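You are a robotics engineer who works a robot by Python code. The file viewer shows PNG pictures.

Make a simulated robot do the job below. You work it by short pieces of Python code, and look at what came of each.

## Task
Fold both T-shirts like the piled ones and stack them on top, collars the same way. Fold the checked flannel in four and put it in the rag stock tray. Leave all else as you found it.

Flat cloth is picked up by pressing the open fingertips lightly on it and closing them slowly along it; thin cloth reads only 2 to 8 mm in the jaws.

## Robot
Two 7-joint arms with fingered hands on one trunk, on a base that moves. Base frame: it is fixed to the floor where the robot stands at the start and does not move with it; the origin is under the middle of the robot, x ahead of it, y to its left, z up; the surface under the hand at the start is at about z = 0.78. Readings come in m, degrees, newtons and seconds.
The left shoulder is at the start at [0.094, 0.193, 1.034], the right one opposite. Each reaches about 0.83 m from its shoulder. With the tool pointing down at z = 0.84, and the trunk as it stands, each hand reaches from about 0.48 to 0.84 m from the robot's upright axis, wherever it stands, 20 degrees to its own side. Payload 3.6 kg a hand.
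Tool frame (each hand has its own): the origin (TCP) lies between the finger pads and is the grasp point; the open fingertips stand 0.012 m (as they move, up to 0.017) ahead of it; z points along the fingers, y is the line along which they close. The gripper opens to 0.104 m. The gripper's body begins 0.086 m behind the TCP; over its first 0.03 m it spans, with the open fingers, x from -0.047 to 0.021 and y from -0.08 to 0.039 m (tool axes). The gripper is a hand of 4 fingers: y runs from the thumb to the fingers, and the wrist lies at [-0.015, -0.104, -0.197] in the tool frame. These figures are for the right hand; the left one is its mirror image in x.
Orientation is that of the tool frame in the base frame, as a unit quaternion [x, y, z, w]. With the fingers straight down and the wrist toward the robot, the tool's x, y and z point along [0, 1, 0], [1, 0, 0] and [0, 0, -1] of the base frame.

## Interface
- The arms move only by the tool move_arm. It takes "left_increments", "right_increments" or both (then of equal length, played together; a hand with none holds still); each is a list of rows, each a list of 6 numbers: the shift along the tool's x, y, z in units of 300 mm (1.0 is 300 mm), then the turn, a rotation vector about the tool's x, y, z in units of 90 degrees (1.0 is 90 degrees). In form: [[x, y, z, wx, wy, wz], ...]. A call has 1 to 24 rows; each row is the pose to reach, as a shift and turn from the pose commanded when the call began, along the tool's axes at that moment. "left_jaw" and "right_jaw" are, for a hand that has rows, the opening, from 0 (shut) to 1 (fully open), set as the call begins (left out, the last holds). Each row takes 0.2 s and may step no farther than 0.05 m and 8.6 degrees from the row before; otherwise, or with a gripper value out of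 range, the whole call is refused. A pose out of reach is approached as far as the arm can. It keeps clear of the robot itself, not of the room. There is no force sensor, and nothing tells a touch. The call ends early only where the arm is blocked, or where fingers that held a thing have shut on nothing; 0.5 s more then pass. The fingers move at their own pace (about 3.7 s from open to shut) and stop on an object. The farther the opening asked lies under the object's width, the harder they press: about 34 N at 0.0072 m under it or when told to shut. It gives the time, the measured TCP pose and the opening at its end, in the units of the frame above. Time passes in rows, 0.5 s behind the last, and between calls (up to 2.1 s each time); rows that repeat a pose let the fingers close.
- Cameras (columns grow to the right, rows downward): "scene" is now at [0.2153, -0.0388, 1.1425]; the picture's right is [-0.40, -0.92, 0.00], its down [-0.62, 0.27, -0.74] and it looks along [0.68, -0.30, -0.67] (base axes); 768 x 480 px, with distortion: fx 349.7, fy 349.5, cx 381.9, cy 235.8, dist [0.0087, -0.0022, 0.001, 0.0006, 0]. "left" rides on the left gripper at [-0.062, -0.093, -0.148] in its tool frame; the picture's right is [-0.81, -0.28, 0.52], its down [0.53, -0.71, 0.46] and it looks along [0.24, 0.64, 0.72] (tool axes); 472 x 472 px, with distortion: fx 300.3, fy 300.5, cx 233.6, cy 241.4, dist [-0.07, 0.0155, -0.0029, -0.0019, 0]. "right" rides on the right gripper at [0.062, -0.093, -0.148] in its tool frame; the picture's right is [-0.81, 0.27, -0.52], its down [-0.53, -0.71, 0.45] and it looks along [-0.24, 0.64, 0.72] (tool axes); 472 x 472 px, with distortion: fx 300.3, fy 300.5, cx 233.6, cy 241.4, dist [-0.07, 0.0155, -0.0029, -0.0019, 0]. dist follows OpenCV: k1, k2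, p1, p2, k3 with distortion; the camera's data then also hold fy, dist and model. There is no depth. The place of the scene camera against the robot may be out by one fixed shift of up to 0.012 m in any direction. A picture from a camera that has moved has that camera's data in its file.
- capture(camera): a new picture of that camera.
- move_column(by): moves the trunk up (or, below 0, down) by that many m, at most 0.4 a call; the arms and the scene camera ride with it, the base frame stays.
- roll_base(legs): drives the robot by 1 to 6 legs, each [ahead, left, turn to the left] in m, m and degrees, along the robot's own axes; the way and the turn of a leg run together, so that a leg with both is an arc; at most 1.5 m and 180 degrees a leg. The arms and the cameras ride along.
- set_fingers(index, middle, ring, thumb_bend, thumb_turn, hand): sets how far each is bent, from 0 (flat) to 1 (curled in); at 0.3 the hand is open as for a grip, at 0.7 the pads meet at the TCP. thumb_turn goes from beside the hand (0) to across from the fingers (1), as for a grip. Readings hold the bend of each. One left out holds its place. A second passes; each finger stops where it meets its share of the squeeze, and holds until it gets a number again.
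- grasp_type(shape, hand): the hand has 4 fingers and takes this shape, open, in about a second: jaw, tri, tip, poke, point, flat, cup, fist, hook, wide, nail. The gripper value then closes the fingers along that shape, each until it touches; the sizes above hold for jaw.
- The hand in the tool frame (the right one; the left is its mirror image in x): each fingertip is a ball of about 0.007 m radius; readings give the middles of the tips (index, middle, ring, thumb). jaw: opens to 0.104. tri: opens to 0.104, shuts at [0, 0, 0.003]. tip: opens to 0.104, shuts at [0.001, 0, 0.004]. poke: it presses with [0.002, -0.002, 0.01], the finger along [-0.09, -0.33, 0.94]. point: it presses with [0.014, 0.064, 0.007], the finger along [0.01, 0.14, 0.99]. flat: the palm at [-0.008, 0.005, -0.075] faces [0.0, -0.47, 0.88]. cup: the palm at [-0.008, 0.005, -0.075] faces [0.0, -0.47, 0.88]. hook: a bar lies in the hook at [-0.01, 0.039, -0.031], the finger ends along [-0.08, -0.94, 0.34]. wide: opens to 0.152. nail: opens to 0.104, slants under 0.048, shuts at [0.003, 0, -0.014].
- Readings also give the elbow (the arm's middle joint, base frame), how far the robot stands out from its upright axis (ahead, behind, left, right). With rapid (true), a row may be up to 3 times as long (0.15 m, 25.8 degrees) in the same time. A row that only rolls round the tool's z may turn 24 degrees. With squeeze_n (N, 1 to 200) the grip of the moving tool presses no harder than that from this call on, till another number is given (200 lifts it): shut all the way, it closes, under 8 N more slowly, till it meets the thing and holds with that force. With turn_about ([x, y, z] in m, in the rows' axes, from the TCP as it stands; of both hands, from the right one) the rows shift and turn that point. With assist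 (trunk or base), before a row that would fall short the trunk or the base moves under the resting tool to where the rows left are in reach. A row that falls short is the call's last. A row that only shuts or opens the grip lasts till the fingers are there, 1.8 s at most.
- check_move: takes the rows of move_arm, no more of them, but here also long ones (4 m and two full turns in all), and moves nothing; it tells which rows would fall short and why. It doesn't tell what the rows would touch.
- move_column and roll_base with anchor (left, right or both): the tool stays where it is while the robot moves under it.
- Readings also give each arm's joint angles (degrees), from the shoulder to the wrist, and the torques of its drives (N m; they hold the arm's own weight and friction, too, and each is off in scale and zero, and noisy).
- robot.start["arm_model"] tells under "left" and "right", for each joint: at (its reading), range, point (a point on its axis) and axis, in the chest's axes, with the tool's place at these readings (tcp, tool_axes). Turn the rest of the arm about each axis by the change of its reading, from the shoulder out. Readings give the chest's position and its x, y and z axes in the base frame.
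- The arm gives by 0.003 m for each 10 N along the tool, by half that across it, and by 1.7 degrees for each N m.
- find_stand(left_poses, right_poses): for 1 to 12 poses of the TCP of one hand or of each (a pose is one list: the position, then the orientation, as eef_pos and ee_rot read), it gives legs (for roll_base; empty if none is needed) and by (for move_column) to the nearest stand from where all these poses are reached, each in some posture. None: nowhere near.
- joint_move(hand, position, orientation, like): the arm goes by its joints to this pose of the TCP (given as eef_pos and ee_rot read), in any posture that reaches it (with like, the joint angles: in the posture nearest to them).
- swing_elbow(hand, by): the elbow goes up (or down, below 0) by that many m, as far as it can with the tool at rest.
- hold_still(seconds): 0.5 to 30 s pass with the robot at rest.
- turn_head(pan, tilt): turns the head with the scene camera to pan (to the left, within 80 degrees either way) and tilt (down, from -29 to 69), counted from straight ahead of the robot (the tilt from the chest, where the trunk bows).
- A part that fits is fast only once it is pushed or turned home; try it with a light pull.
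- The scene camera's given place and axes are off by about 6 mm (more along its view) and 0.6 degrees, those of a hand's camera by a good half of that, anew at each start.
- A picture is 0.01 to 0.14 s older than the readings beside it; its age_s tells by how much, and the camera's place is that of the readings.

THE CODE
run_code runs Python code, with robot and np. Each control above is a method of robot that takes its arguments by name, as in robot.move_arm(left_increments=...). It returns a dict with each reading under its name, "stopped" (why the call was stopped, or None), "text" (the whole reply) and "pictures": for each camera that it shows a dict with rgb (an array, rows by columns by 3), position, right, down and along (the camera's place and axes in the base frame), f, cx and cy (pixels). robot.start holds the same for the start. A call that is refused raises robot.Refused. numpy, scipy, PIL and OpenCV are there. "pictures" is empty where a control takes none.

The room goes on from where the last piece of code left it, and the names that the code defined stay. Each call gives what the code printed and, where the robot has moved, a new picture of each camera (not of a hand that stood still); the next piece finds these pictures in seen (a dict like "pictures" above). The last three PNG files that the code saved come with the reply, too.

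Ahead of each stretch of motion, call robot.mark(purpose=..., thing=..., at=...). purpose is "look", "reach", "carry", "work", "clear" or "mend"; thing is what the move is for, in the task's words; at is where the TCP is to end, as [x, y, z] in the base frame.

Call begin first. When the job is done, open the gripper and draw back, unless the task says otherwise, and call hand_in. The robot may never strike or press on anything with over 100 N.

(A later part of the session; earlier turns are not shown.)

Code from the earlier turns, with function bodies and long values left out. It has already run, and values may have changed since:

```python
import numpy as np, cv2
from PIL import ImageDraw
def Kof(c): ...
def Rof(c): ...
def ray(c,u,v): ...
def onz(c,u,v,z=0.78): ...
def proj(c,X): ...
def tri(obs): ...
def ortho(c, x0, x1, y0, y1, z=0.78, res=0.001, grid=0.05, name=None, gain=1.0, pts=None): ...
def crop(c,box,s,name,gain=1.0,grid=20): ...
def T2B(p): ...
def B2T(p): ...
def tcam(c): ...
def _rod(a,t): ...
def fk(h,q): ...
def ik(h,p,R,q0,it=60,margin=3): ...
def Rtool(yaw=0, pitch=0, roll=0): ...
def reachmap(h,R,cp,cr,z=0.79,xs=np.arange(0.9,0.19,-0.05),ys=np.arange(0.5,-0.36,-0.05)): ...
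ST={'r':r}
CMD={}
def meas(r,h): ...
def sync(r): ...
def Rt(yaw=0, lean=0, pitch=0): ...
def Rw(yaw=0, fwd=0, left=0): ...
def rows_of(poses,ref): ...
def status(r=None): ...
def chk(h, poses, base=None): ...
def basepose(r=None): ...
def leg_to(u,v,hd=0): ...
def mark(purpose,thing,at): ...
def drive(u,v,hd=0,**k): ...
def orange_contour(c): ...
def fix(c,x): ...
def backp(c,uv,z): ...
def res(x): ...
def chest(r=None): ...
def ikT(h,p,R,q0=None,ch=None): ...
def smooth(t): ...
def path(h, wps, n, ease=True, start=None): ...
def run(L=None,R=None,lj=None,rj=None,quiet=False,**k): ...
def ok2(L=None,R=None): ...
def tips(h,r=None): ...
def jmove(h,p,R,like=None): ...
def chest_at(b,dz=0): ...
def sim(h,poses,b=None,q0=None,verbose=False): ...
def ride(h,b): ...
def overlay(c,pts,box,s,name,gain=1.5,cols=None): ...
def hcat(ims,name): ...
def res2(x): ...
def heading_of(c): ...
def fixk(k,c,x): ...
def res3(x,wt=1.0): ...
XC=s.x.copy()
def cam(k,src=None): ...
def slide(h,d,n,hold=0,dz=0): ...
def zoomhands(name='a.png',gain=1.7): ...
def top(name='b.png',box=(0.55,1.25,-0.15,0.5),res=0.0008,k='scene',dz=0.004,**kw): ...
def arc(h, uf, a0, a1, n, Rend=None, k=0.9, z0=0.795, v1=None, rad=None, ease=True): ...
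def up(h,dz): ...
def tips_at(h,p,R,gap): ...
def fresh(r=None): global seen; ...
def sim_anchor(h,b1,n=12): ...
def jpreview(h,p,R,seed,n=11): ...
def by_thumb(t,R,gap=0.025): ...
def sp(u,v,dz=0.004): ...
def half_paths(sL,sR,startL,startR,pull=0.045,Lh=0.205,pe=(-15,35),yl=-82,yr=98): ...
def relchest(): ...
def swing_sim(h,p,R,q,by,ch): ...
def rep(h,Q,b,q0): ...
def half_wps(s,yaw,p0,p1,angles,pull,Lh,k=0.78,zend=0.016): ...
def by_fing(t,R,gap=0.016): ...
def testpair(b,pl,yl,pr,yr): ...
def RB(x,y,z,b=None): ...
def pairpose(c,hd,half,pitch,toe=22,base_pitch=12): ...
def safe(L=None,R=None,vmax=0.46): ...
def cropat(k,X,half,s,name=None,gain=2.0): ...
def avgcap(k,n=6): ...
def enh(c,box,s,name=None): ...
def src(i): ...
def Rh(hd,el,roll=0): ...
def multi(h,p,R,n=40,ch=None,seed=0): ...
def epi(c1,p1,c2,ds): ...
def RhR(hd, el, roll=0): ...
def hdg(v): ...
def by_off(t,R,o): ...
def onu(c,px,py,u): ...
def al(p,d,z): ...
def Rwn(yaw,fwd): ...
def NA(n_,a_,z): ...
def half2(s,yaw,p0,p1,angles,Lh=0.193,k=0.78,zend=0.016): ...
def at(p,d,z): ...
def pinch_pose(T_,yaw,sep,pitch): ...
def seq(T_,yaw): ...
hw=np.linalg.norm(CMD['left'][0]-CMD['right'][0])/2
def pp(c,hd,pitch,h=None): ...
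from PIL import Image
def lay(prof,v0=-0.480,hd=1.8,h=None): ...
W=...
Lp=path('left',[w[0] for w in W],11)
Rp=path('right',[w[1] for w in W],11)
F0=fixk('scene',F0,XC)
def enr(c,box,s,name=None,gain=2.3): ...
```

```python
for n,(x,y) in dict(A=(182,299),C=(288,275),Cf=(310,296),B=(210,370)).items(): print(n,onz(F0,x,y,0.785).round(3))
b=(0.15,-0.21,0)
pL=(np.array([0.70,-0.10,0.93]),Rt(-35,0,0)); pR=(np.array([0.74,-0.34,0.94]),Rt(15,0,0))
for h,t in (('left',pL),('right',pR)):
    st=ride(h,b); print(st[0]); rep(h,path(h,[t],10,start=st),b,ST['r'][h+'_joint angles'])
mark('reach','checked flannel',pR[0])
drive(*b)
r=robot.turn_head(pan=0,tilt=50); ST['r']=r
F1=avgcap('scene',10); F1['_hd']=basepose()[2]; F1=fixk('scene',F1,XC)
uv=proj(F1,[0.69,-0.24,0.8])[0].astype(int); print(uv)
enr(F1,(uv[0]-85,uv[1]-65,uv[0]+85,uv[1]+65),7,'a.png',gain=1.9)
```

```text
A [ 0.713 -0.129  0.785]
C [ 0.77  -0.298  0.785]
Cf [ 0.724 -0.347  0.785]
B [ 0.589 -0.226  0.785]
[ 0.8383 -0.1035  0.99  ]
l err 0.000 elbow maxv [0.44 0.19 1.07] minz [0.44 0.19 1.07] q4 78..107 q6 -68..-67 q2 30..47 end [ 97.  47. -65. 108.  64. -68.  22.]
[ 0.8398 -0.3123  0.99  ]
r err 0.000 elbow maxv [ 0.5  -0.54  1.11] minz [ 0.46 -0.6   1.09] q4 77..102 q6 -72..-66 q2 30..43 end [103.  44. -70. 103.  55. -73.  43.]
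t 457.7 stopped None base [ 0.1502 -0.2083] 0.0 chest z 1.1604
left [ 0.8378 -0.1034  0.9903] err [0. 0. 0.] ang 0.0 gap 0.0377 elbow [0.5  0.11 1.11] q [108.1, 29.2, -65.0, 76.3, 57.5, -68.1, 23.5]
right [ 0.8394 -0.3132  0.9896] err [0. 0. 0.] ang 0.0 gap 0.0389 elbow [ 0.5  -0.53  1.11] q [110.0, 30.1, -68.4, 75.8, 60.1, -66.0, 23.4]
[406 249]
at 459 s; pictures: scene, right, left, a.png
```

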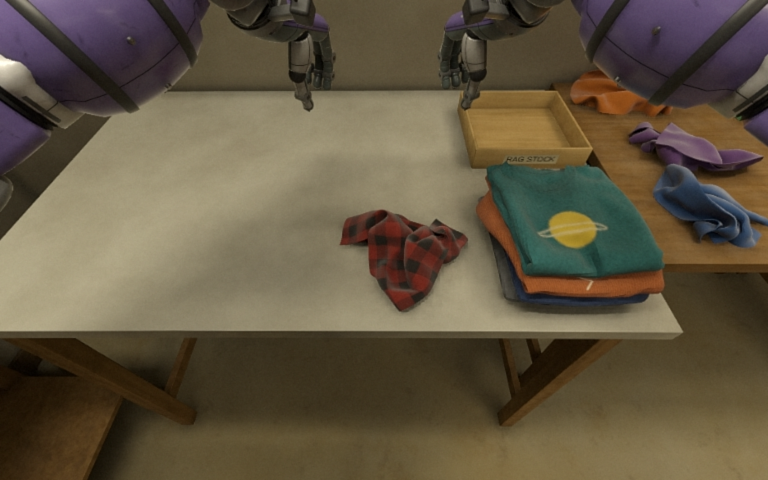

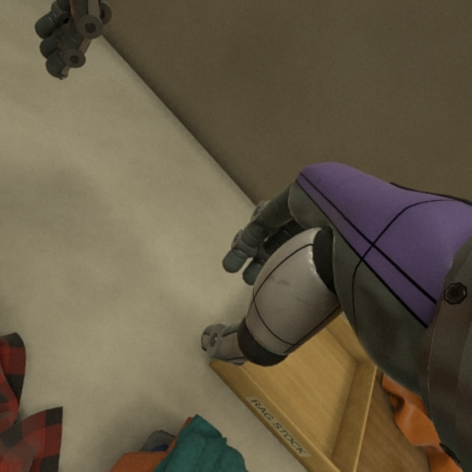

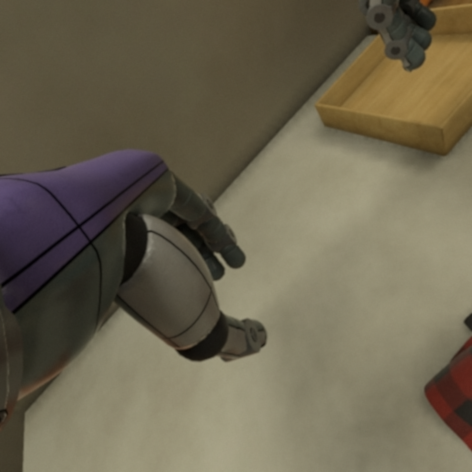

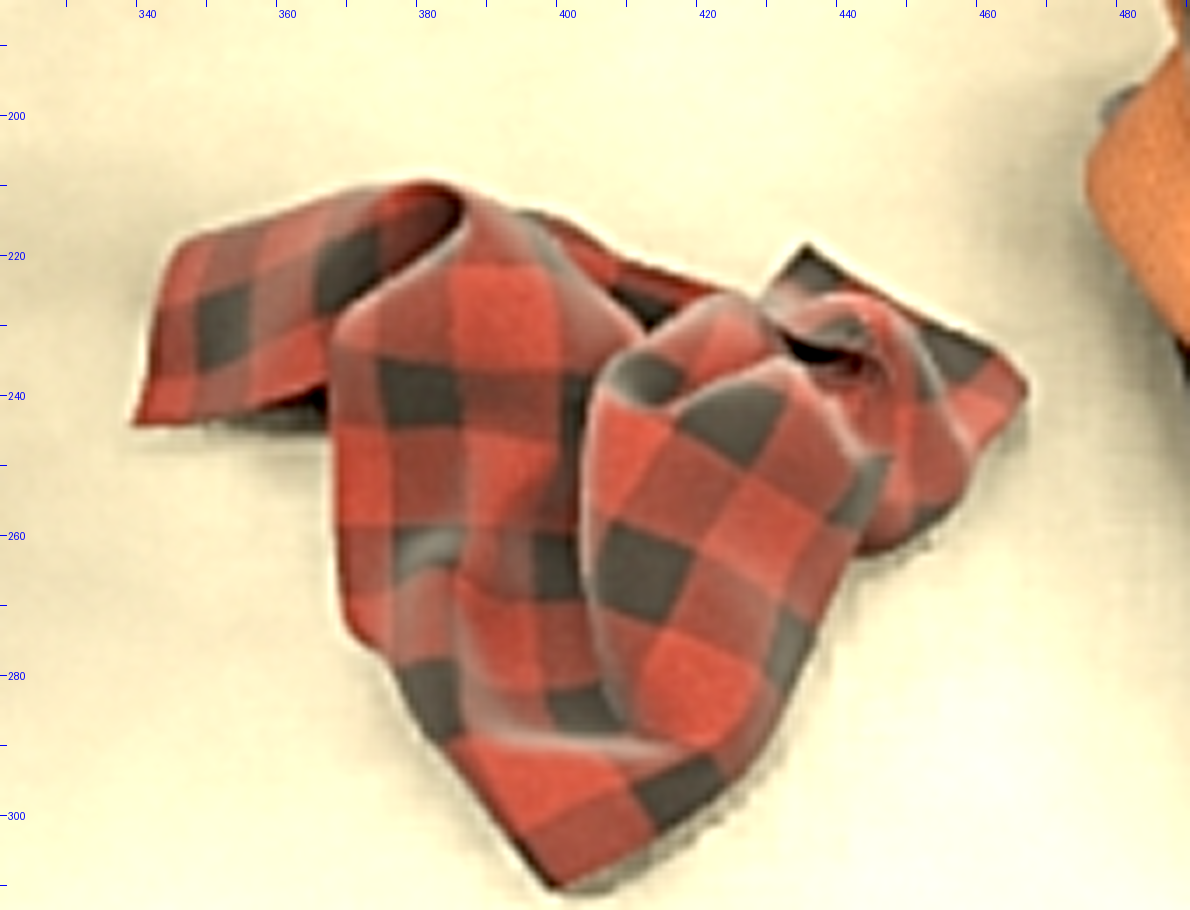

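```python
pL=(np.array([0.69,-0.11,0.90]),Rt(-35,0,0)); pR=(np.array([0.68,-0.30,0.94]),Rt(25,0,0))
Lp=path('left',[pL],10); Rp=path('right',[pR],10)
mark('reach','checked flannel, free corner',pL[0])
if safe(Lp,Rp): run(Lp,Rp,0.25,0.25)
def av(k,n=6):
    c=avgcap(k,n)
    if k=='scene': c['_hd']=basepose()[2]
    return fixk(k,c,XC)
FL=av('left'); FR=av('right')
print(proj(FL,[0.69,-0.24,0.8]),proj(FR,[0.69,-0.24,0.8]))
enr(FL,(230,200,472,472),4,'a.png',gain=2.0); enr(FR,(0,200,260,472),4,'b.png',gain=2.0)
```

```text
t 461.4 stopped None base [ 0.1501 -0.208 ] 0.0 chest z 1.1606
left [ 0.6897 -0.1094  0.8998] err [-0.0003  0.0006 -0.0002] ang 0.3 gap 0.0264 elbow [0.44 0.19 1.06] q [93.6, 46.0, -66.9, 109.4, 59.1, -65.3, 25.6]
right [ 0.6802 -0.2989  0.9398] err [ 0.0002  0.0011 -0.0002] ang 0.3 gap 0.0258 elbow [ 0.45 -0.6   1.08] q [100.6, 45.8, -69.5, 115.2, 56.1, -73.5, 42.5]
[[363.3661 204.7187]] [[127.8416 289.9895]]
at 461 s; pictures: scene, right, left, a.png, b.png
```

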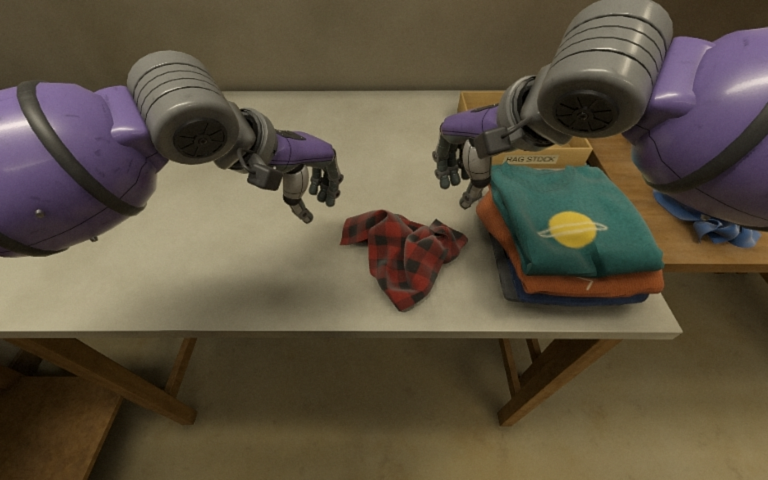

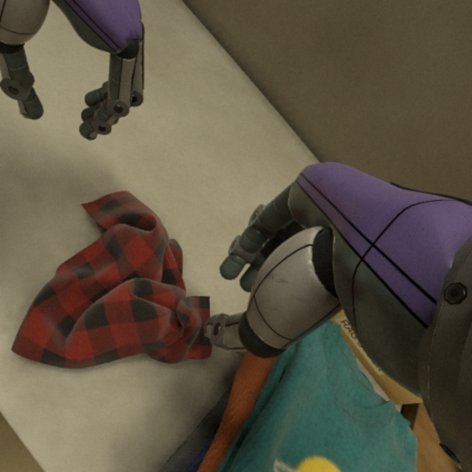

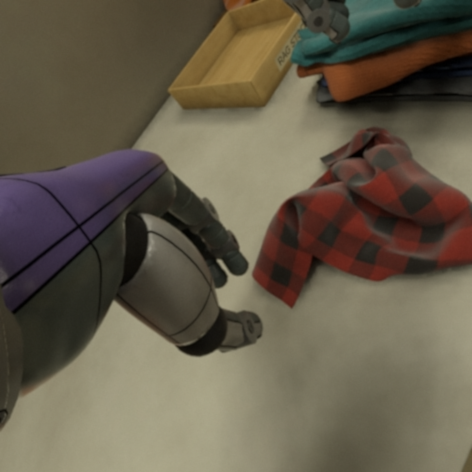

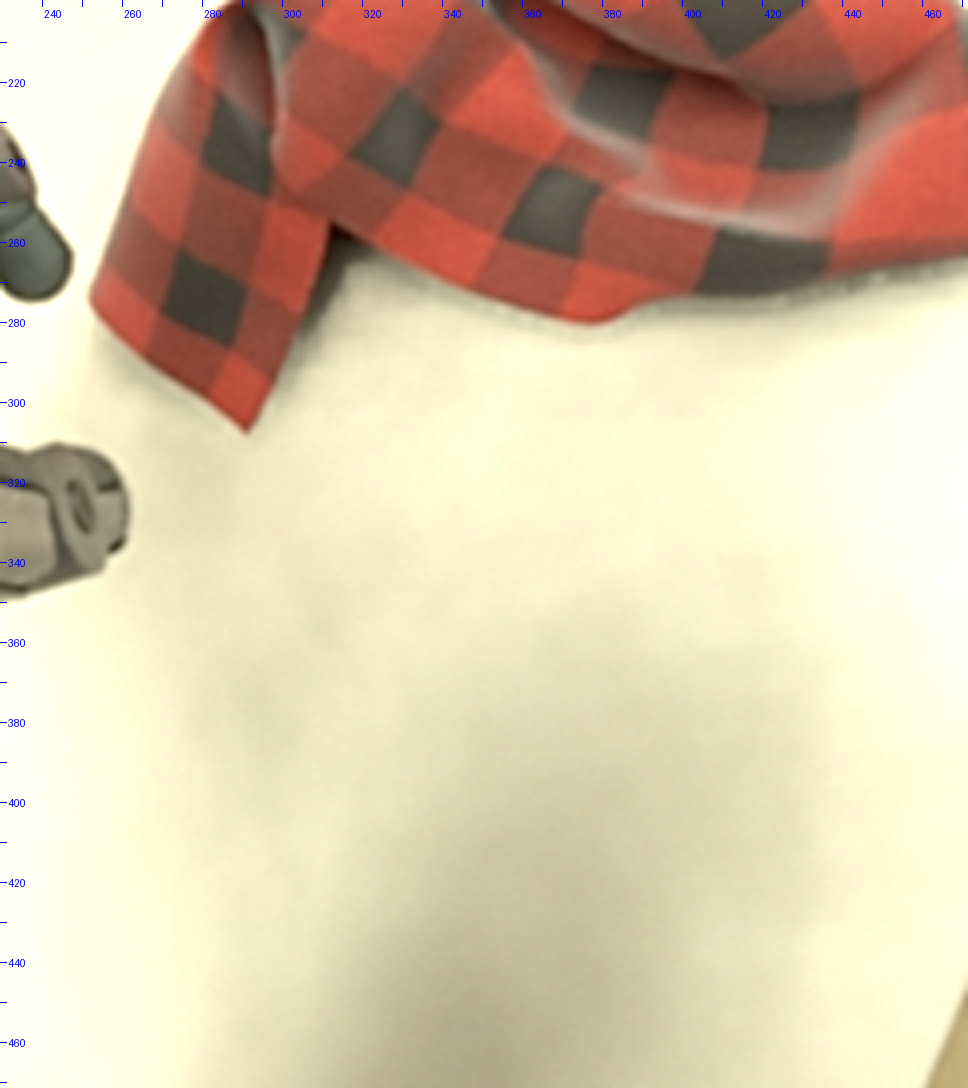

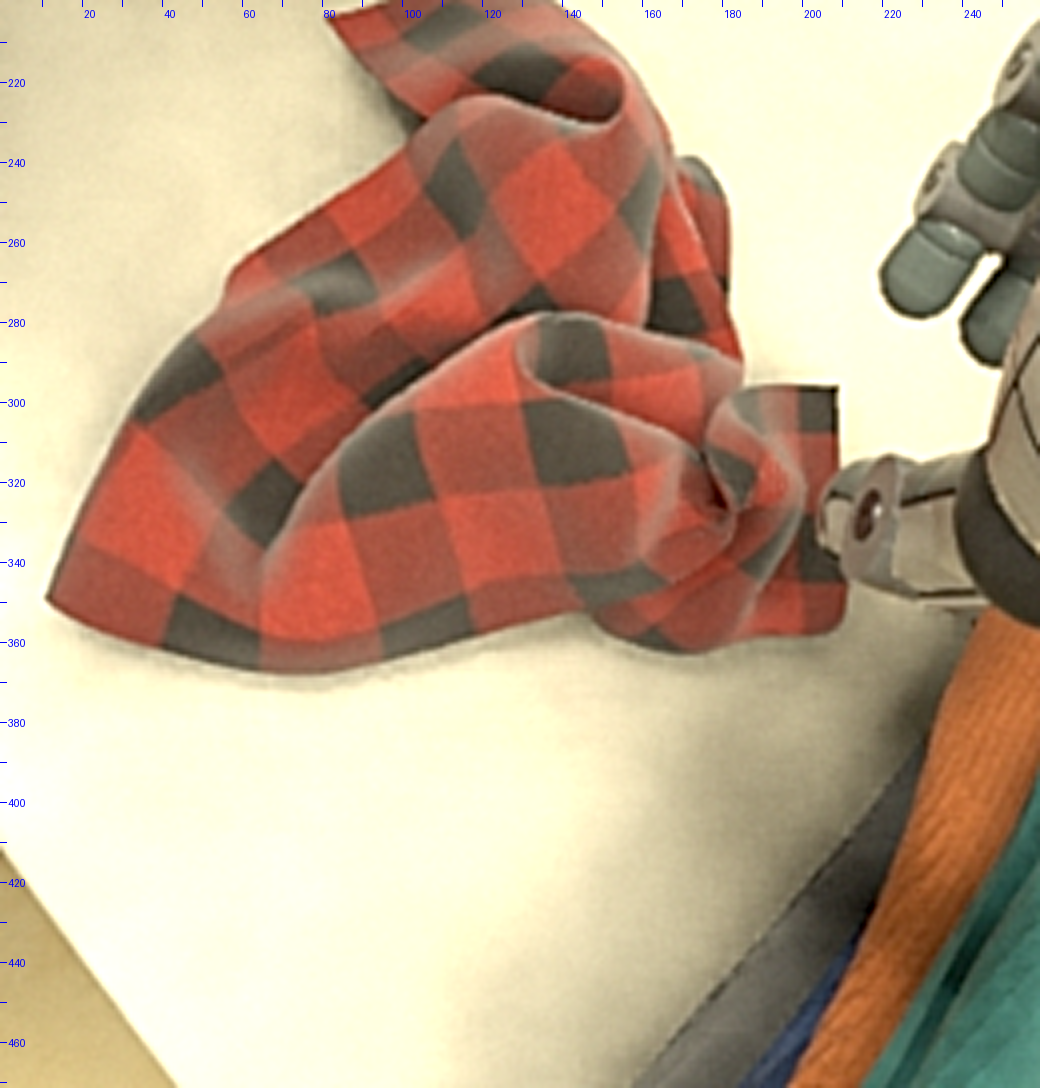

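```python
pts=dict(A=[(F1,339.5,244.3),(FL,291,307.5),(FR,81,203.5)],
 E0=[(F1,370.5,273),(FL,376,280),(FR,58,267)],
 tip=[(F1,400,310.5),(FR,11,349)],
 C=[(F1,436,218.5),(FR,209,296)],
 k1=[(F1,377,258.5),(FL,357,251),(FR,89,262)],
 k2=[(F1,376.5,244.5),(FL,333,246),(FR,105,249)],
 k3=[(F1,386.5,245),(FL,336.5,231),(FR,117,259.5)],
 e1=[(F1,368.5,258.5),(FL,346,270),(FR,81,252)],
 e2=[(F1,368,244),(FL,322,260),(FR,98,240)],
 b1=[(F1,405.5,258.5),(FR,85,324)],b2=[(F1,419.5,261.5),(FR,109,325)],b3=[(F1,428,250.5),(FR,133,321)])
PT={}
for n,o in pts.items(): PT[n],e=tri(o); print(n,PT[n].round(4),e)
for a,b_ in (('k1','k2'),('k2','k3'),('e1','e2'),('k1','e1'),('b2','b3'),('b1','b2')): print(a,b_,np.linalg.norm(PT[a]-PT[b_]).round(4))
hcat([ortho(c,0.56,0.82,-0.38,-0.09,z=0.79,res=0.0005,gain=1.9) for c in (F1,FL,FR)],'a.png')
```

```text
A [ 0.714  -0.1273  0.7827] [0.0001, 0.0003, 0.0004]
E0 [ 0.6555 -0.1816  0.7824] [0.0004, 0.0006, 0.0006]
tip [ 0.5864 -0.2272  0.7874] [0.0, 0.0]
C [ 0.7699 -0.2974  0.7871] [0.0005, 0.0005]
k1 [ 0.6765 -0.1946  0.7958] [0.0027, 0.0018, 0.001]
k2 [ 0.6967 -0.1919  0.8025] [0.0012, 0.0003, 0.0012]
k3 [ 0.7011 -0.2077  0.7987] [0.001, 0.0011, 0.0005]
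e1 [ 0.681  -0.1789  0.7869] [0.0007, 0.001, 0.001]
e2 [ 0.7008 -0.1777  0.7976] [0.0018, 0.0014, 0.0031]
b1 [ 0.6315 -0.2426  0.8487] [0.0091, 0.0091]
b2 [ 0.6496 -0.2585  0.8216] [0.0012, 0.0012]
b3 [ 0.6629 -0.2699  0.8329] [0.0005, 0.0005]
k1 k2 0.0214
k2 k3 0.0168
e1 e2 0.0224
k1 e1 0.0186
b2 b3 0.0208
b1 b2 0.0363
at 461 s; pictures: a.png
```

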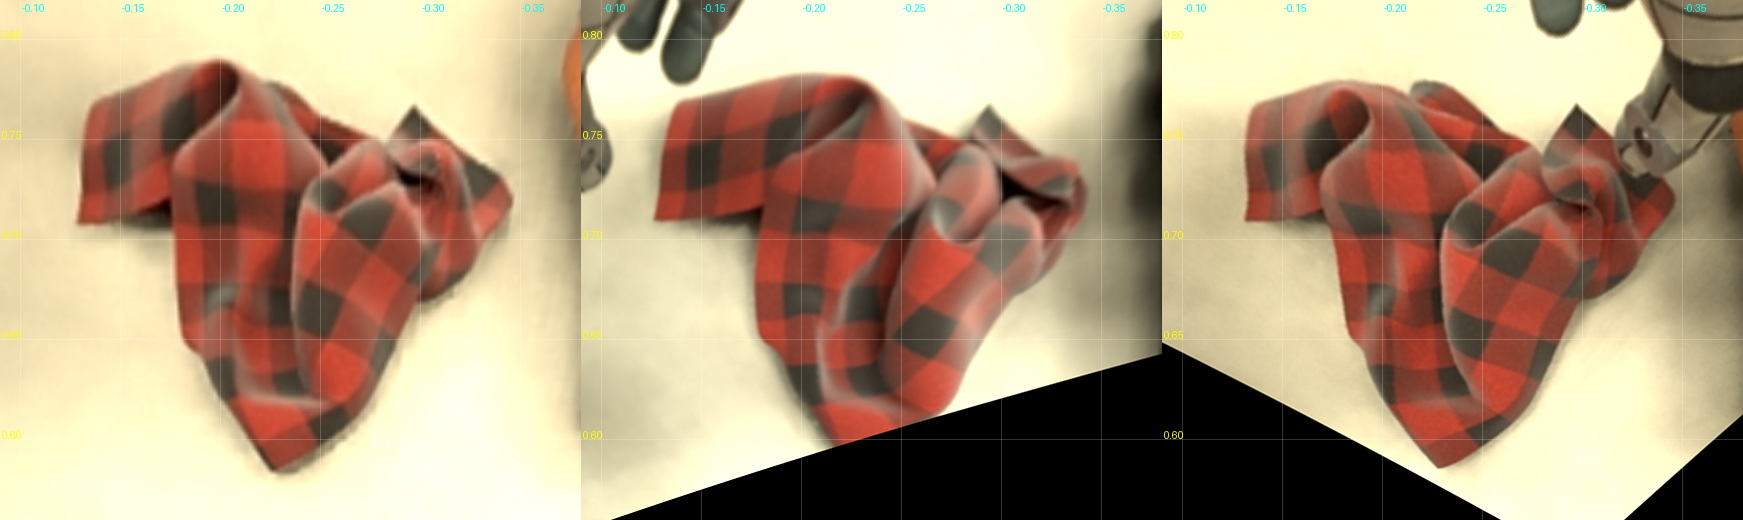

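```python
g=by_thumb([0.7185,-0.1335,0.7872],Rt(-35,0,2),0.026)
Lp=path('left',[(g[0]+[0,0,0.035],g[1]),g],9)
Rp=path('right',[(np.array([0.70,-0.36,0.99]),Rt(30,0,10))],9)
print(tips_at('left',*g,0.026).round(4))
mark('reach','checked flannel, free corner',g[0])
if safe(Lp,Rp):
    run(Lp,Rp); print(tips('left'))
    run(slide('left',0.011,4,2),lj=0); print(tips('left'))
    Lp=path('left',[(CMD['left'][0]+[-0.003,0.008,0.07],Rt(-35,0,4))],6)
    mark('work','checked flannel, spread it',Lp[-1][0])
    run(Lp)
fresh(); enr(cam('left'),(180,200,420,440),4,'a.png',gain=2.0); enr(cam('scene'),(300,160,480,320),5,'b.png',gain=2.0)
```

```text
[[ 0.7478 -0.1614  0.7876]
 [ 0.7576 -0.1474  0.7876]
 [ 0.7666 -0.1343  0.7916]
 [ 0.7185 -0.1335  0.7872]]
t 463.6 stopped None base [ 0.1501 -0.208 ] 0.0 chest z 1.1606
left [ 0.735  -0.1445  0.7933] err [0.0002 0.0004 0.0024] ang 0.1 gap 0.0264 elbow [0.45 0.14 1.01] q [86.2, 34.8, -71.8, 90.4, 50.0, -50.9, 21.3]
right [ 0.7    -0.3592  0.99  ] err [-0.      0.0008  0.    ] ang 0.2 gap 0.0258 elbow [ 0.4  -0.65  1.1 ] q [99.7, 58.4, -62.7, 115.7, 64.9, -61.0, 27.5]
[[ 0.7476 -0.1606  0.7905]
 [ 0.758  -0.1465  0.7909]
 [ 0.7677 -0.1347  0.7938]
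 [ 0.7176 -0.1328  0.7896]]
t 465.3 stopped None base [ 0.1501 -0.208 ] 0.0 chest z 1.1605
left [ 0.7442 -0.1509  0.7942] err [0.0004 0.0003 0.0029] ang 0.2 gap 0.0 elbow [0.46 0.13 1.01] q [86.9, 32.9, -71.7, 87.8, 50.5, -50.8, 20.4]
right [ 0.6996 -0.3592  0.9902] err [-0.0004  0.0008  0.0002] ang 0.2 gap 0.0258 elbow [ 0.4  -0.65  1.1 ] q [99.7, 58.4, -62.7, 115.8, 64.9, -61.1, 27.6]
[[ 0.7418 -0.1561  0.7911]
 [ 0.7524 -0.1424  0.7888]
 [ 0.7605 -0.1273  0.7941]
 [ 0.7371 -0.1463  0.7886]]
t 467.0 stopped None base [ 0.1501 -0.208 ] 0.0 chest z 1.1605
left [ 0.7407 -0.1425  0.8613] err [-0.0001  0.0007  0.    ] ang 0.1 gap 0.0 elbow [0.46 0.15 1.03] q [90.7, 37.0, -68.0, 96.1, 53.5, -57.0, 21.9]
right [ 0.7    -0.3592  0.99  ] err [-0.      0.0008  0.    ] ang 0.2 gap 0.0258 elbow [ 0.4  -0.65  1.1 ] q [99.8, 58.4, -62.7, 115.8, 64.9, -61.1, 27.6]
at 467 s; pictures: scene, right, left, a.png, b.png
```

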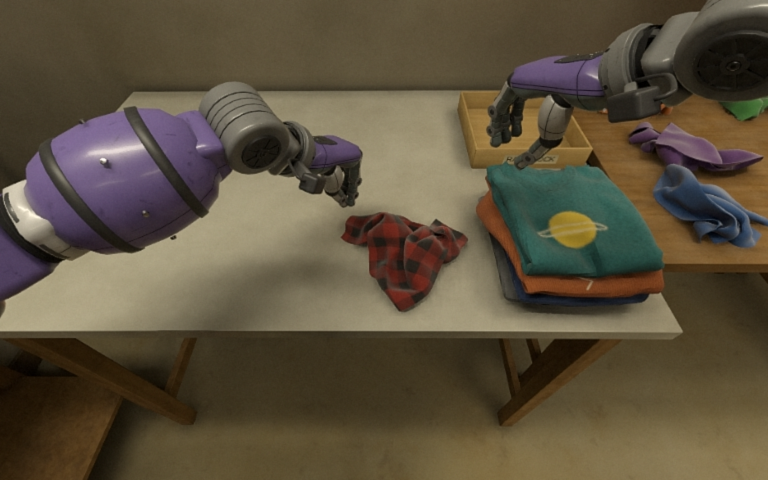

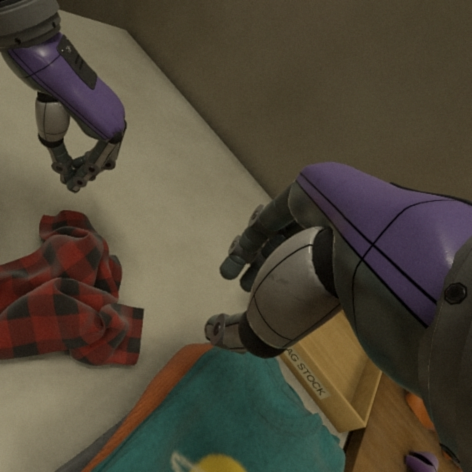

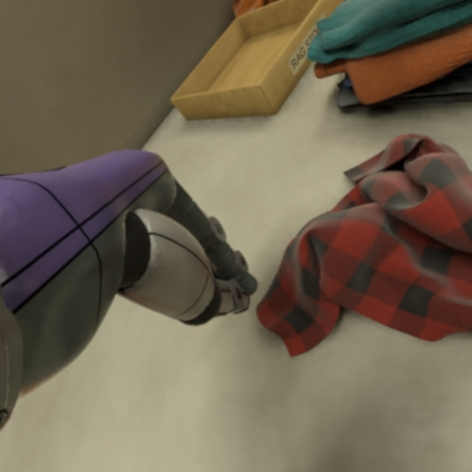

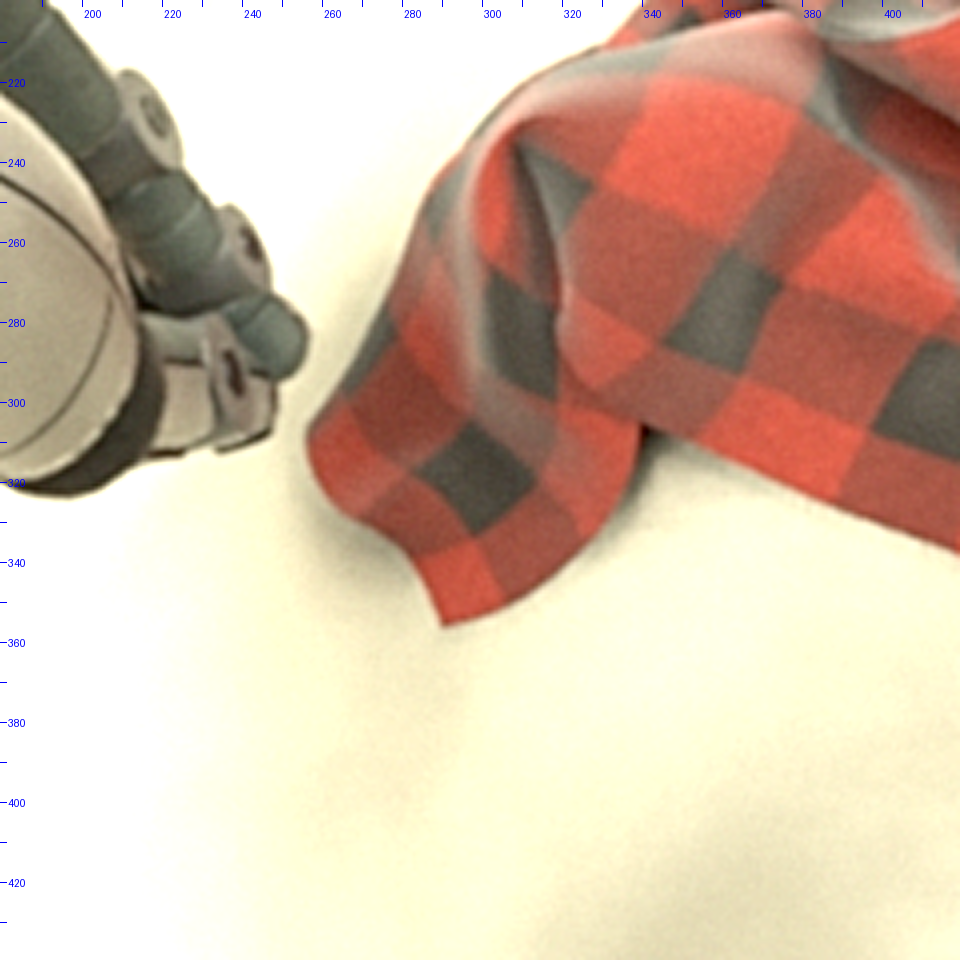

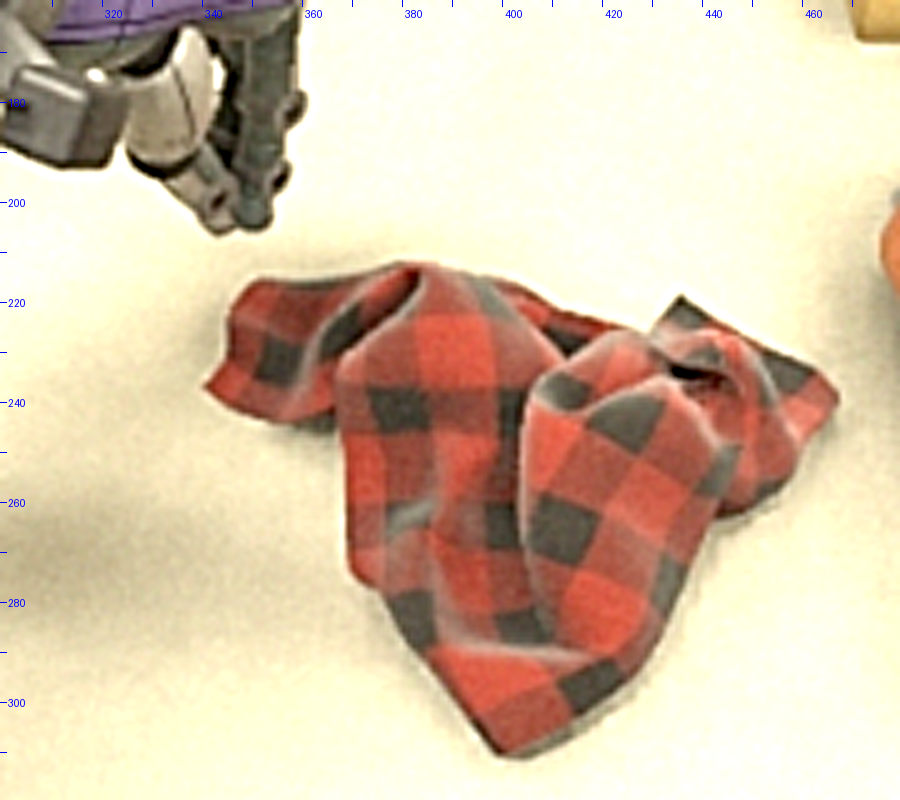

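```python
S,Lc,Rc=av('scene'),av('left'),av('right')
enr(Rc,(20,190,140,290),7,'a.png',gain=2.0)
hcat([ortho(c,0.67,0.80,-0.23,-0.09,z=0.785,res=0.00025,gain=1.9,grid=0.02) for c in (S,Lc,Rc)],'b.png')
```

```text
at 467 s; pictures: a.png, b.png
```

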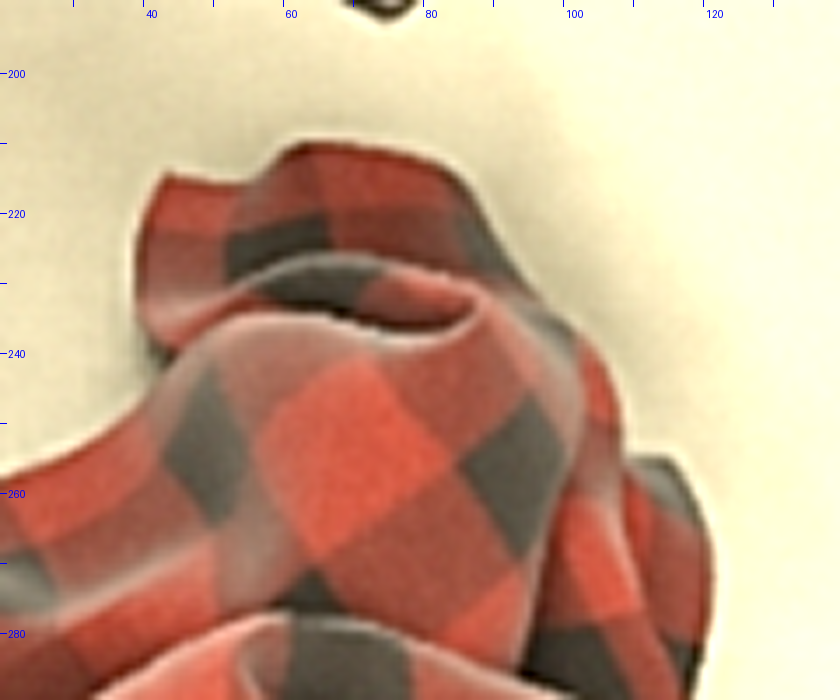

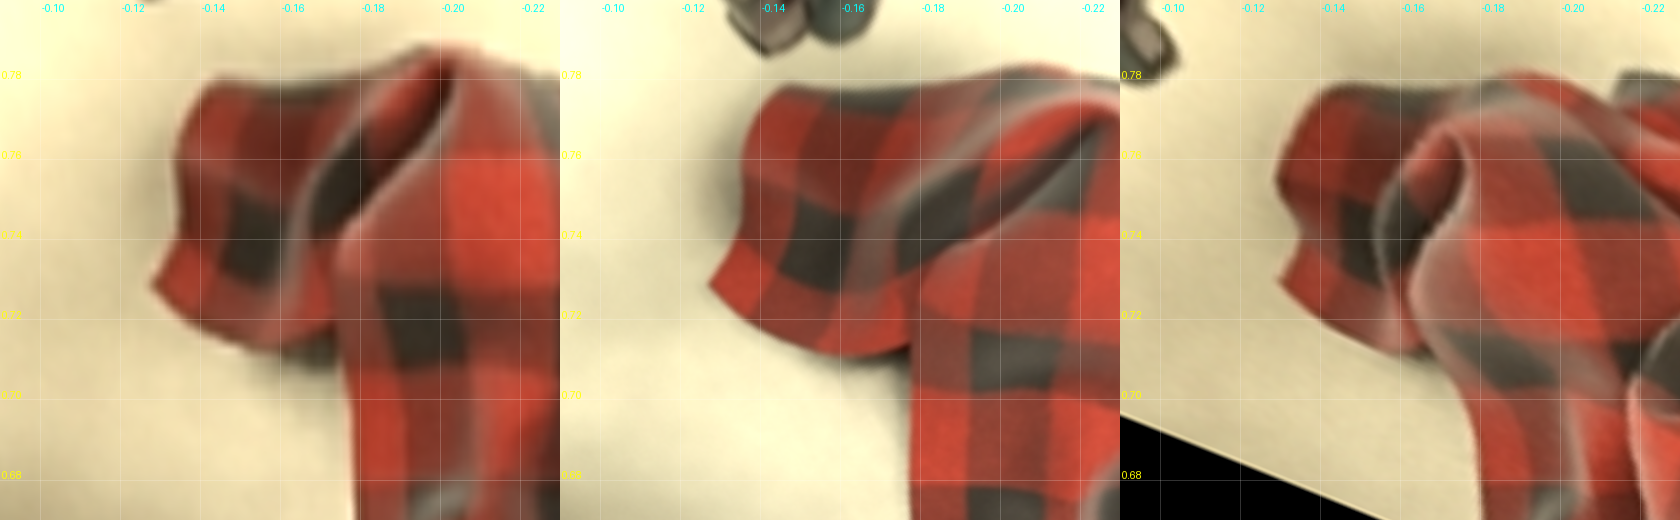

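```python
g=by_thumb([0.7505,-0.1225,0.7868],Rt(-80,0,9),0.026)
print(tips_at('left',*g,0.026).round(4))
Lp=path('left',[(g[0]+[0,0.002,0.03],g[1]),g],10)
mark('mend','checked flannel, pinch the corner again',g[0])
if safe(Lp):
    run(Lp,lj=0.25); print(tips('left'))
fresh(); enr(cam('left'),(180,200,420,440),4,'a.png',gain=2.0); enr(cam('right'),(10,160,150,290),6,'b.png',gain=2.0)
```

```text
[[ 0.7515 -0.1626  0.7921]
 [ 0.7682 -0.1597  0.7921]
 [ 0.7839 -0.1563  0.796 ]
 [ 0.7505 -0.1225  0.7868]]
t 469.6 stopped None base [ 0.1501 -0.208 ] 0.0 chest z 1.1608
left [ 0.7536 -0.1406  0.7956] err [-0.0002  0.0009  0.0027] ang 0.1 gap 0.0258 elbow [0.48 0.1  1.01] q [88.0, 25.5, -61.5, 57.5, 100.9, -61.8, -66.5]
right [ 0.6994 -0.359   0.9905] err [-0.0006  0.001   0.0005] ang 0.2 gap 0.0258 elbow [ 0.4  -0.65  1.1 ] q [99.7, 58.4, -62.7, 115.8, 64.9, -61.1, 27.6]
[[ 0.7512 -0.162   0.7941]
 [ 0.7678 -0.1593  0.7943]
 [ 0.7846 -0.1564  0.7987]
 [ 0.7508 -0.1209  0.789 ]]
at 470 s; pictures: scene, left, a.png, b.png
```

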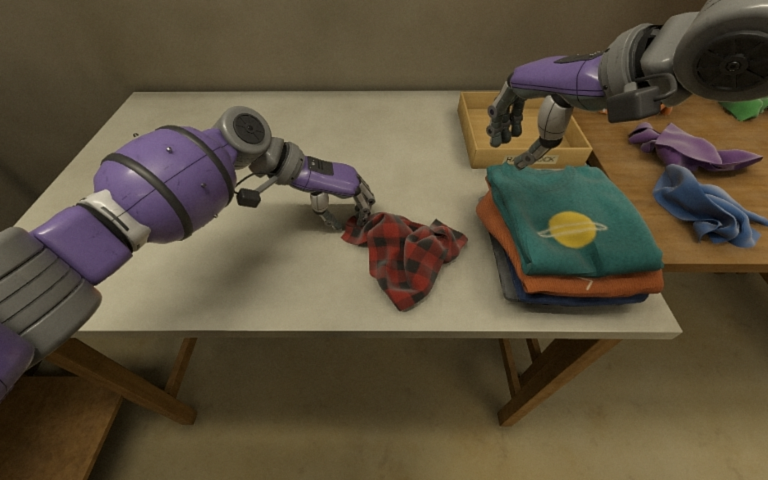

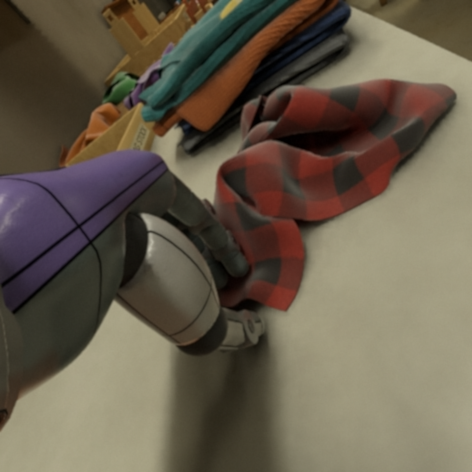

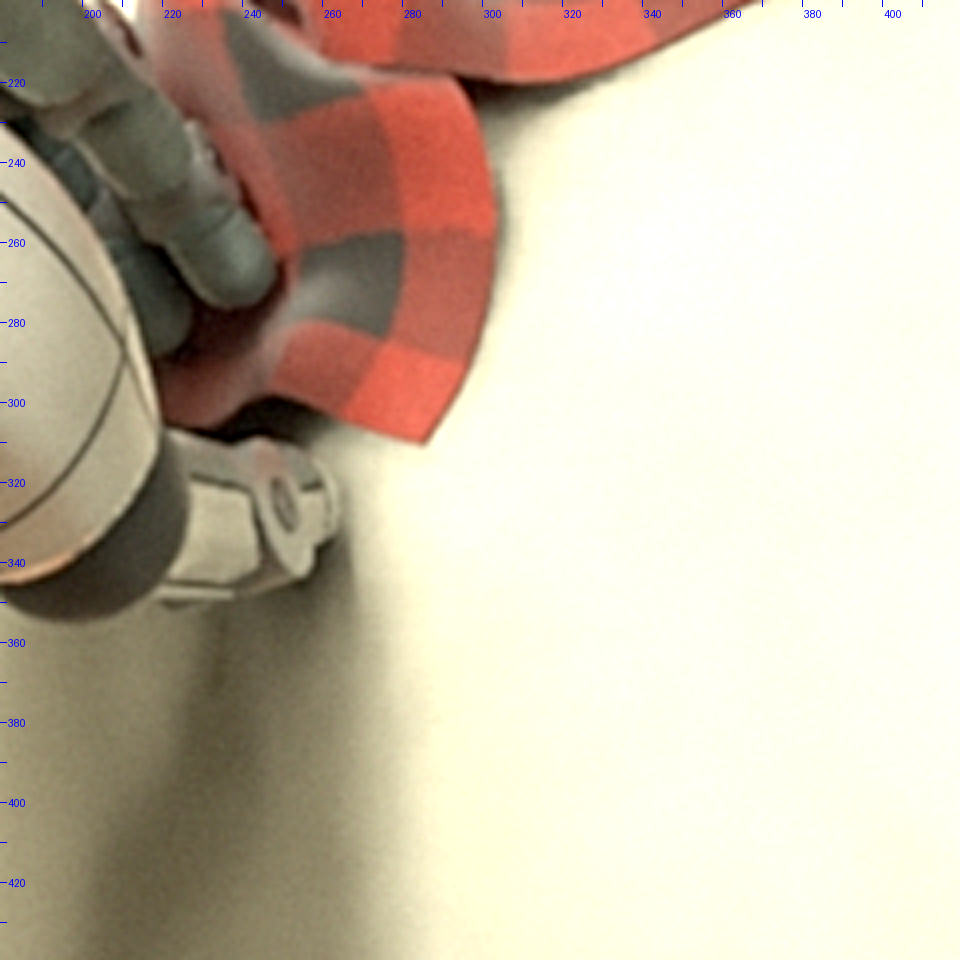

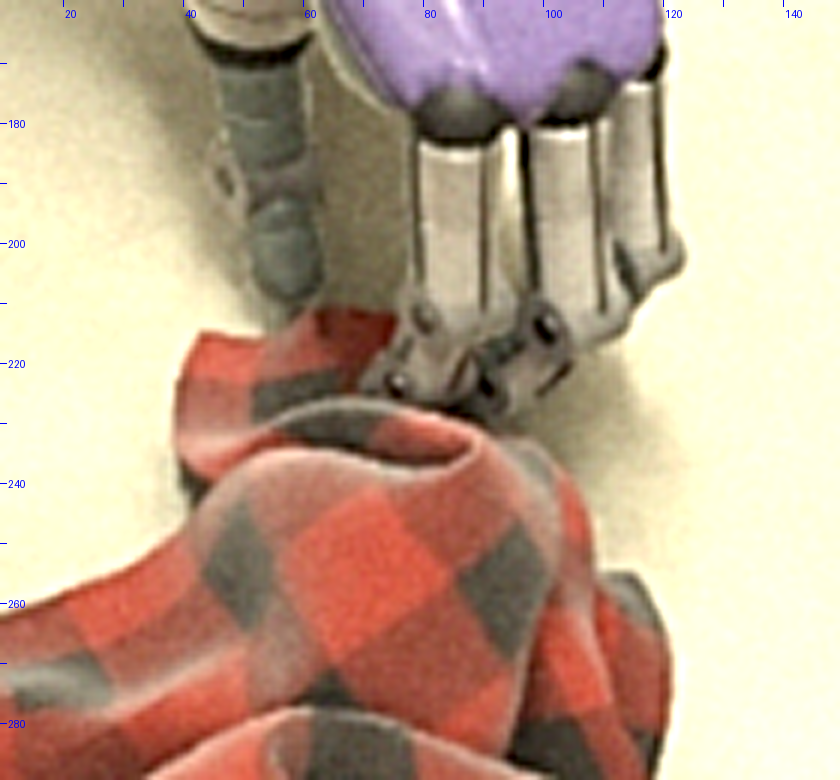

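```python
p,R=CMD['left']
Q=[(p+R[:,1]*np.array([1,1,0])*0.009*min(1,(i+1)/4)+np.array([0.003,0,0.001])*min(1,(i+1)/2),R) for i in range(6)]
run(Q,lj=0); print(tips('left'))
Lp=path('left',[(CMD['left'][0]+[-0.003,0.012,0.07],Rt(-65,0,8))],6)
mark('work','checked flannel, spread it',Lp[-1][0])
run(Lp)
fresh(); enr(cam('left'),(180,200,420,440),4,'a.png',gain=2.0); enr(cam('right'),(0,110,170,290),5,'b.png',gain=2.0)
```

```text
t 471.3 stopped None base [ 0.1501 -0.208 ] 0.0 chest z 1.1607
left [ 0.7578 -0.1501  0.7952] err [-0.0005  0.0001  0.0013] ang 0.1 gap 0.0 elbow [0.48 0.09 1.01] q [88.5, 23.8, -61.6, 55.8, 100.4, -61.7, -66.5]
right [ 0.6997 -0.3592  0.9902] err [-0.0003  0.0008  0.0002] ang 0.2 gap 0.0258 elbow [ 0.4  -0.65  1.1 ] q [99.7, 58.4, -62.7, 115.8, 64.9, -61.1, 27.6]
[[ 0.7532 -0.1559  0.7916]
 [ 0.7687 -0.1514  0.7911]
 [ 0.7852 -0.1444  0.7956]
 [ 0.7564 -0.1406  0.7894]]
t 473.0 stopped None base [ 0.1501 -0.208 ] 0.0 chest z 1.1599
left [ 0.7547 -0.138   0.8637] err [-0.0007  0.0003 -0.0002] ang 0.4 gap 0.0 elbow [0.47 0.14 1.04] q [92.8, 34.9, -65.6, 78.0, 91.1, -54.1, -34.5]
right [ 0.6999 -0.3593  0.99  ] err [-0.0001  0.0007  0.    ] ang 0.2 gap 0.0258 elbow [ 0.4  -0.65  1.1 ] q [99.8, 58.4, -62.6, 115.8, 65.0, -61.2, 27.5]
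at 473 s; pictures: scene, left, a.png, b.png
```

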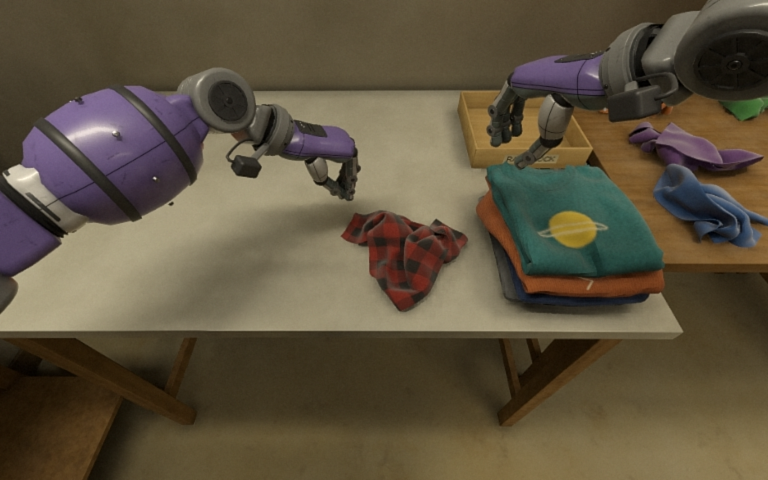

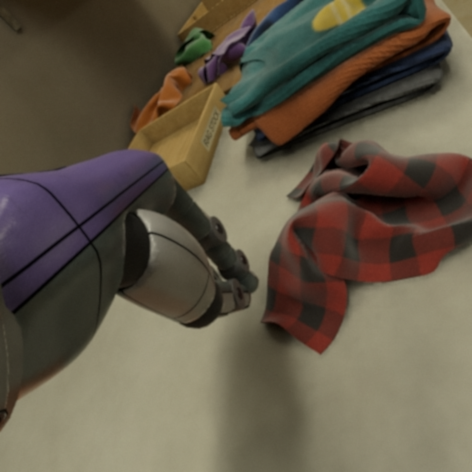

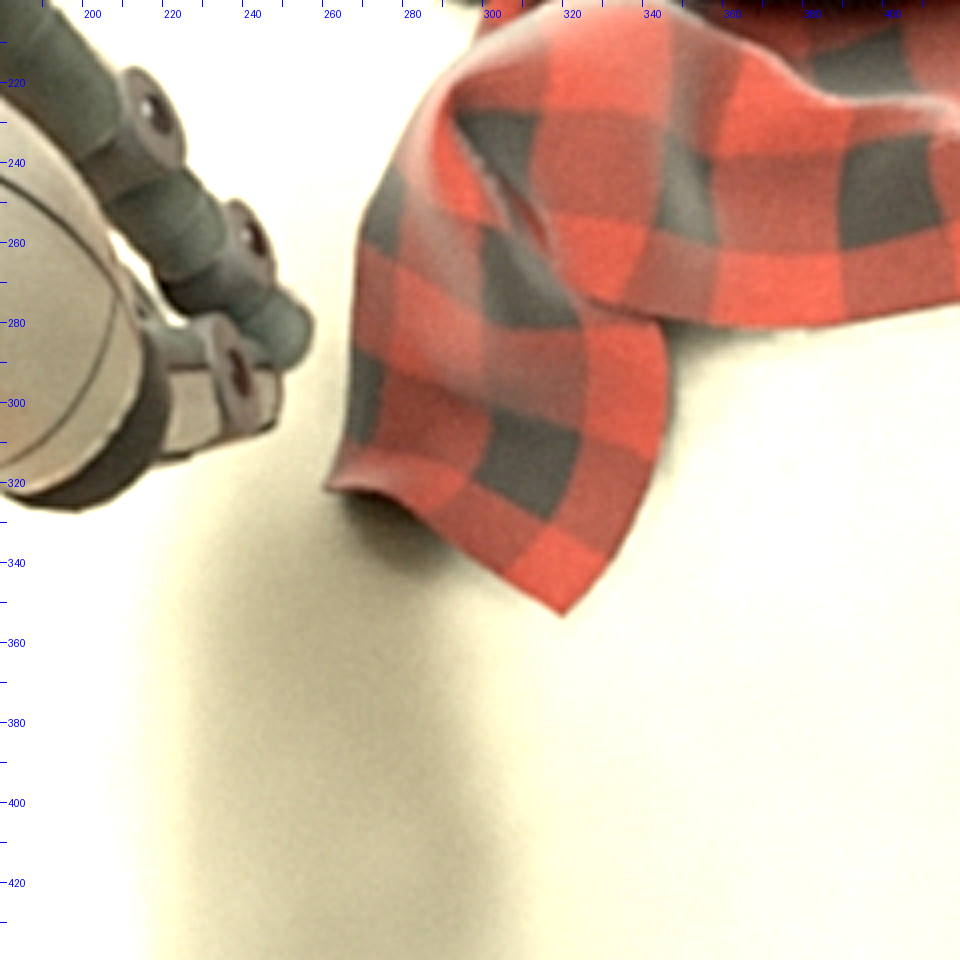

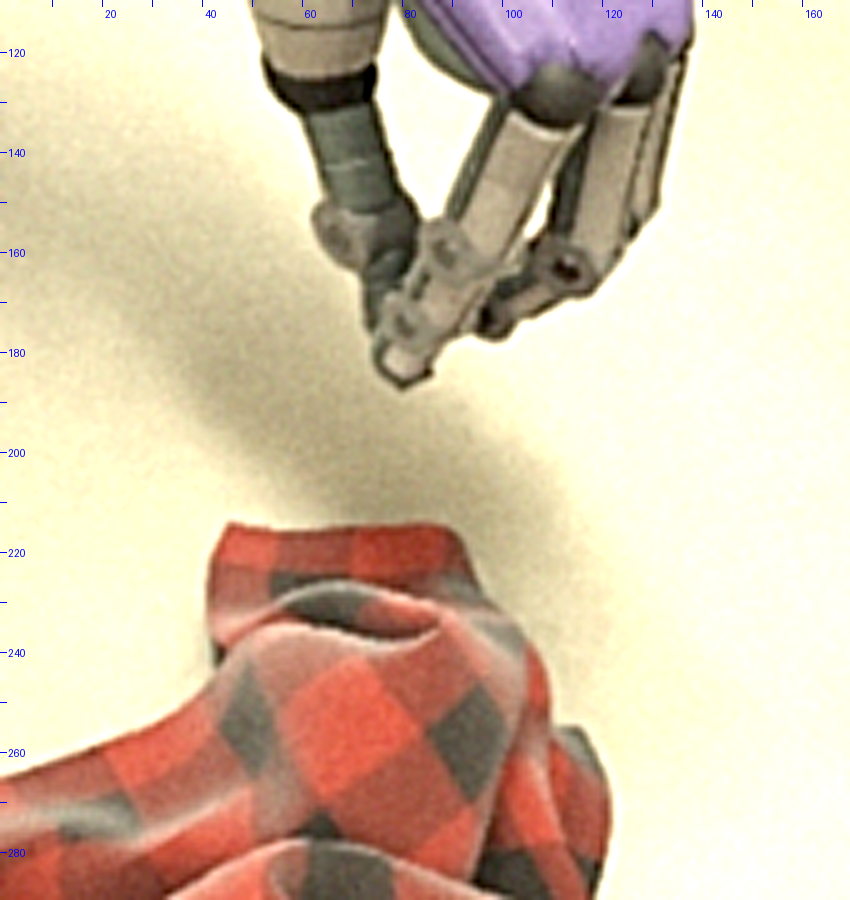

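```python
S,Lc,Rc=av('scene'),av('left'),av('right')
hcat([ortho(c,0.67,0.80,-0.23,-0.09,z=0.785,res=0.00025,gain=1.9,grid=0.02) for c in (S,Lc,Rc)],'b.png')
print(tri([(Lc,320,353.5),(Rc,45.5,214)]),tri([(Lc,260.5,321.5),(Rc,88,215)]))
print(ST['r']['text'])
```

```text
(array([ 0.7337, -0.1272,  0.7809]), [0.0006, 0.0006]) (array([ 0.7784, -0.1501,  0.7925]), [0.0008, 0.0008])
time_s: 473.0
left_eef_pos: [0.7169, -0.2732, 0.8637]
left_ee_rot: [0.989, 0.127, 0.006, 0.07]
left_finger_gap: 0.0
left_shape: jaw
left_bend: [0.69, 0.72, 0.71, 0.72, 1.0]
left_fingertips: [[-0.0076, 0.005, 0.0058], [0.0117, -0.0002, 0.0017], [0.0273, 0.0034, 0.0001], [0.0006, -0.0021, 0.0008]]
left_joint angles: [92.8, 34.9, -65.6, 78.0, 91.1, -54.1, -34.5]
left_joint torques: [20.69, 0.62, 5.67, 3.0, 0.54, 0.66, -0.23]
left_elbow: [0.487, 0.054, 1.039]
right_eef_pos: [0.6227, -0.4808, 0.99]
right_ee_rot: [0.576, 0.813, 0.071, 0.049]
right_finger_gap: 0.0258
right_shape: jaw
right_bend: [0.6, 0.6, 0.6, 0.6, 1.0]
right_fingertips: [[0.0057, 0.0207, 0.0038], [-0.011, 0.02, 0.0037], [-0.0268, 0.0211, -0.0003], [0.0004, -0.0213, 0.0036]]
right_joint angles: [99.8, 58.4, -62.6, 115.8, 65.0, -61.2, 27.5]
right_joint torques: [11.14, 3.4, 7.62, 1.77, -0.25, 0.48, 0.08]
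right_elbow: [0.277, -0.715, 1.1]
left joints allow a turn about the tool's z of: [60.0, -180.0]
trunk travel left (down, up): [-0.384, 0.152]
robot x, y, heading: [0.1097, -0.2319, -10.5]
stands out: [0.66, 0.26, 0.43, 0.52]
chest position: [0.1634, -0.242, 1.1599]
chest axes: [[0.8563, -0.1559, -0.4923], [0.1791, 0.9838, 0.0], [0.4844, -0.0882, 0.8704]]
head pan, tilt: [0.1, 50.0]
at 473 s; pictures: b.png
```

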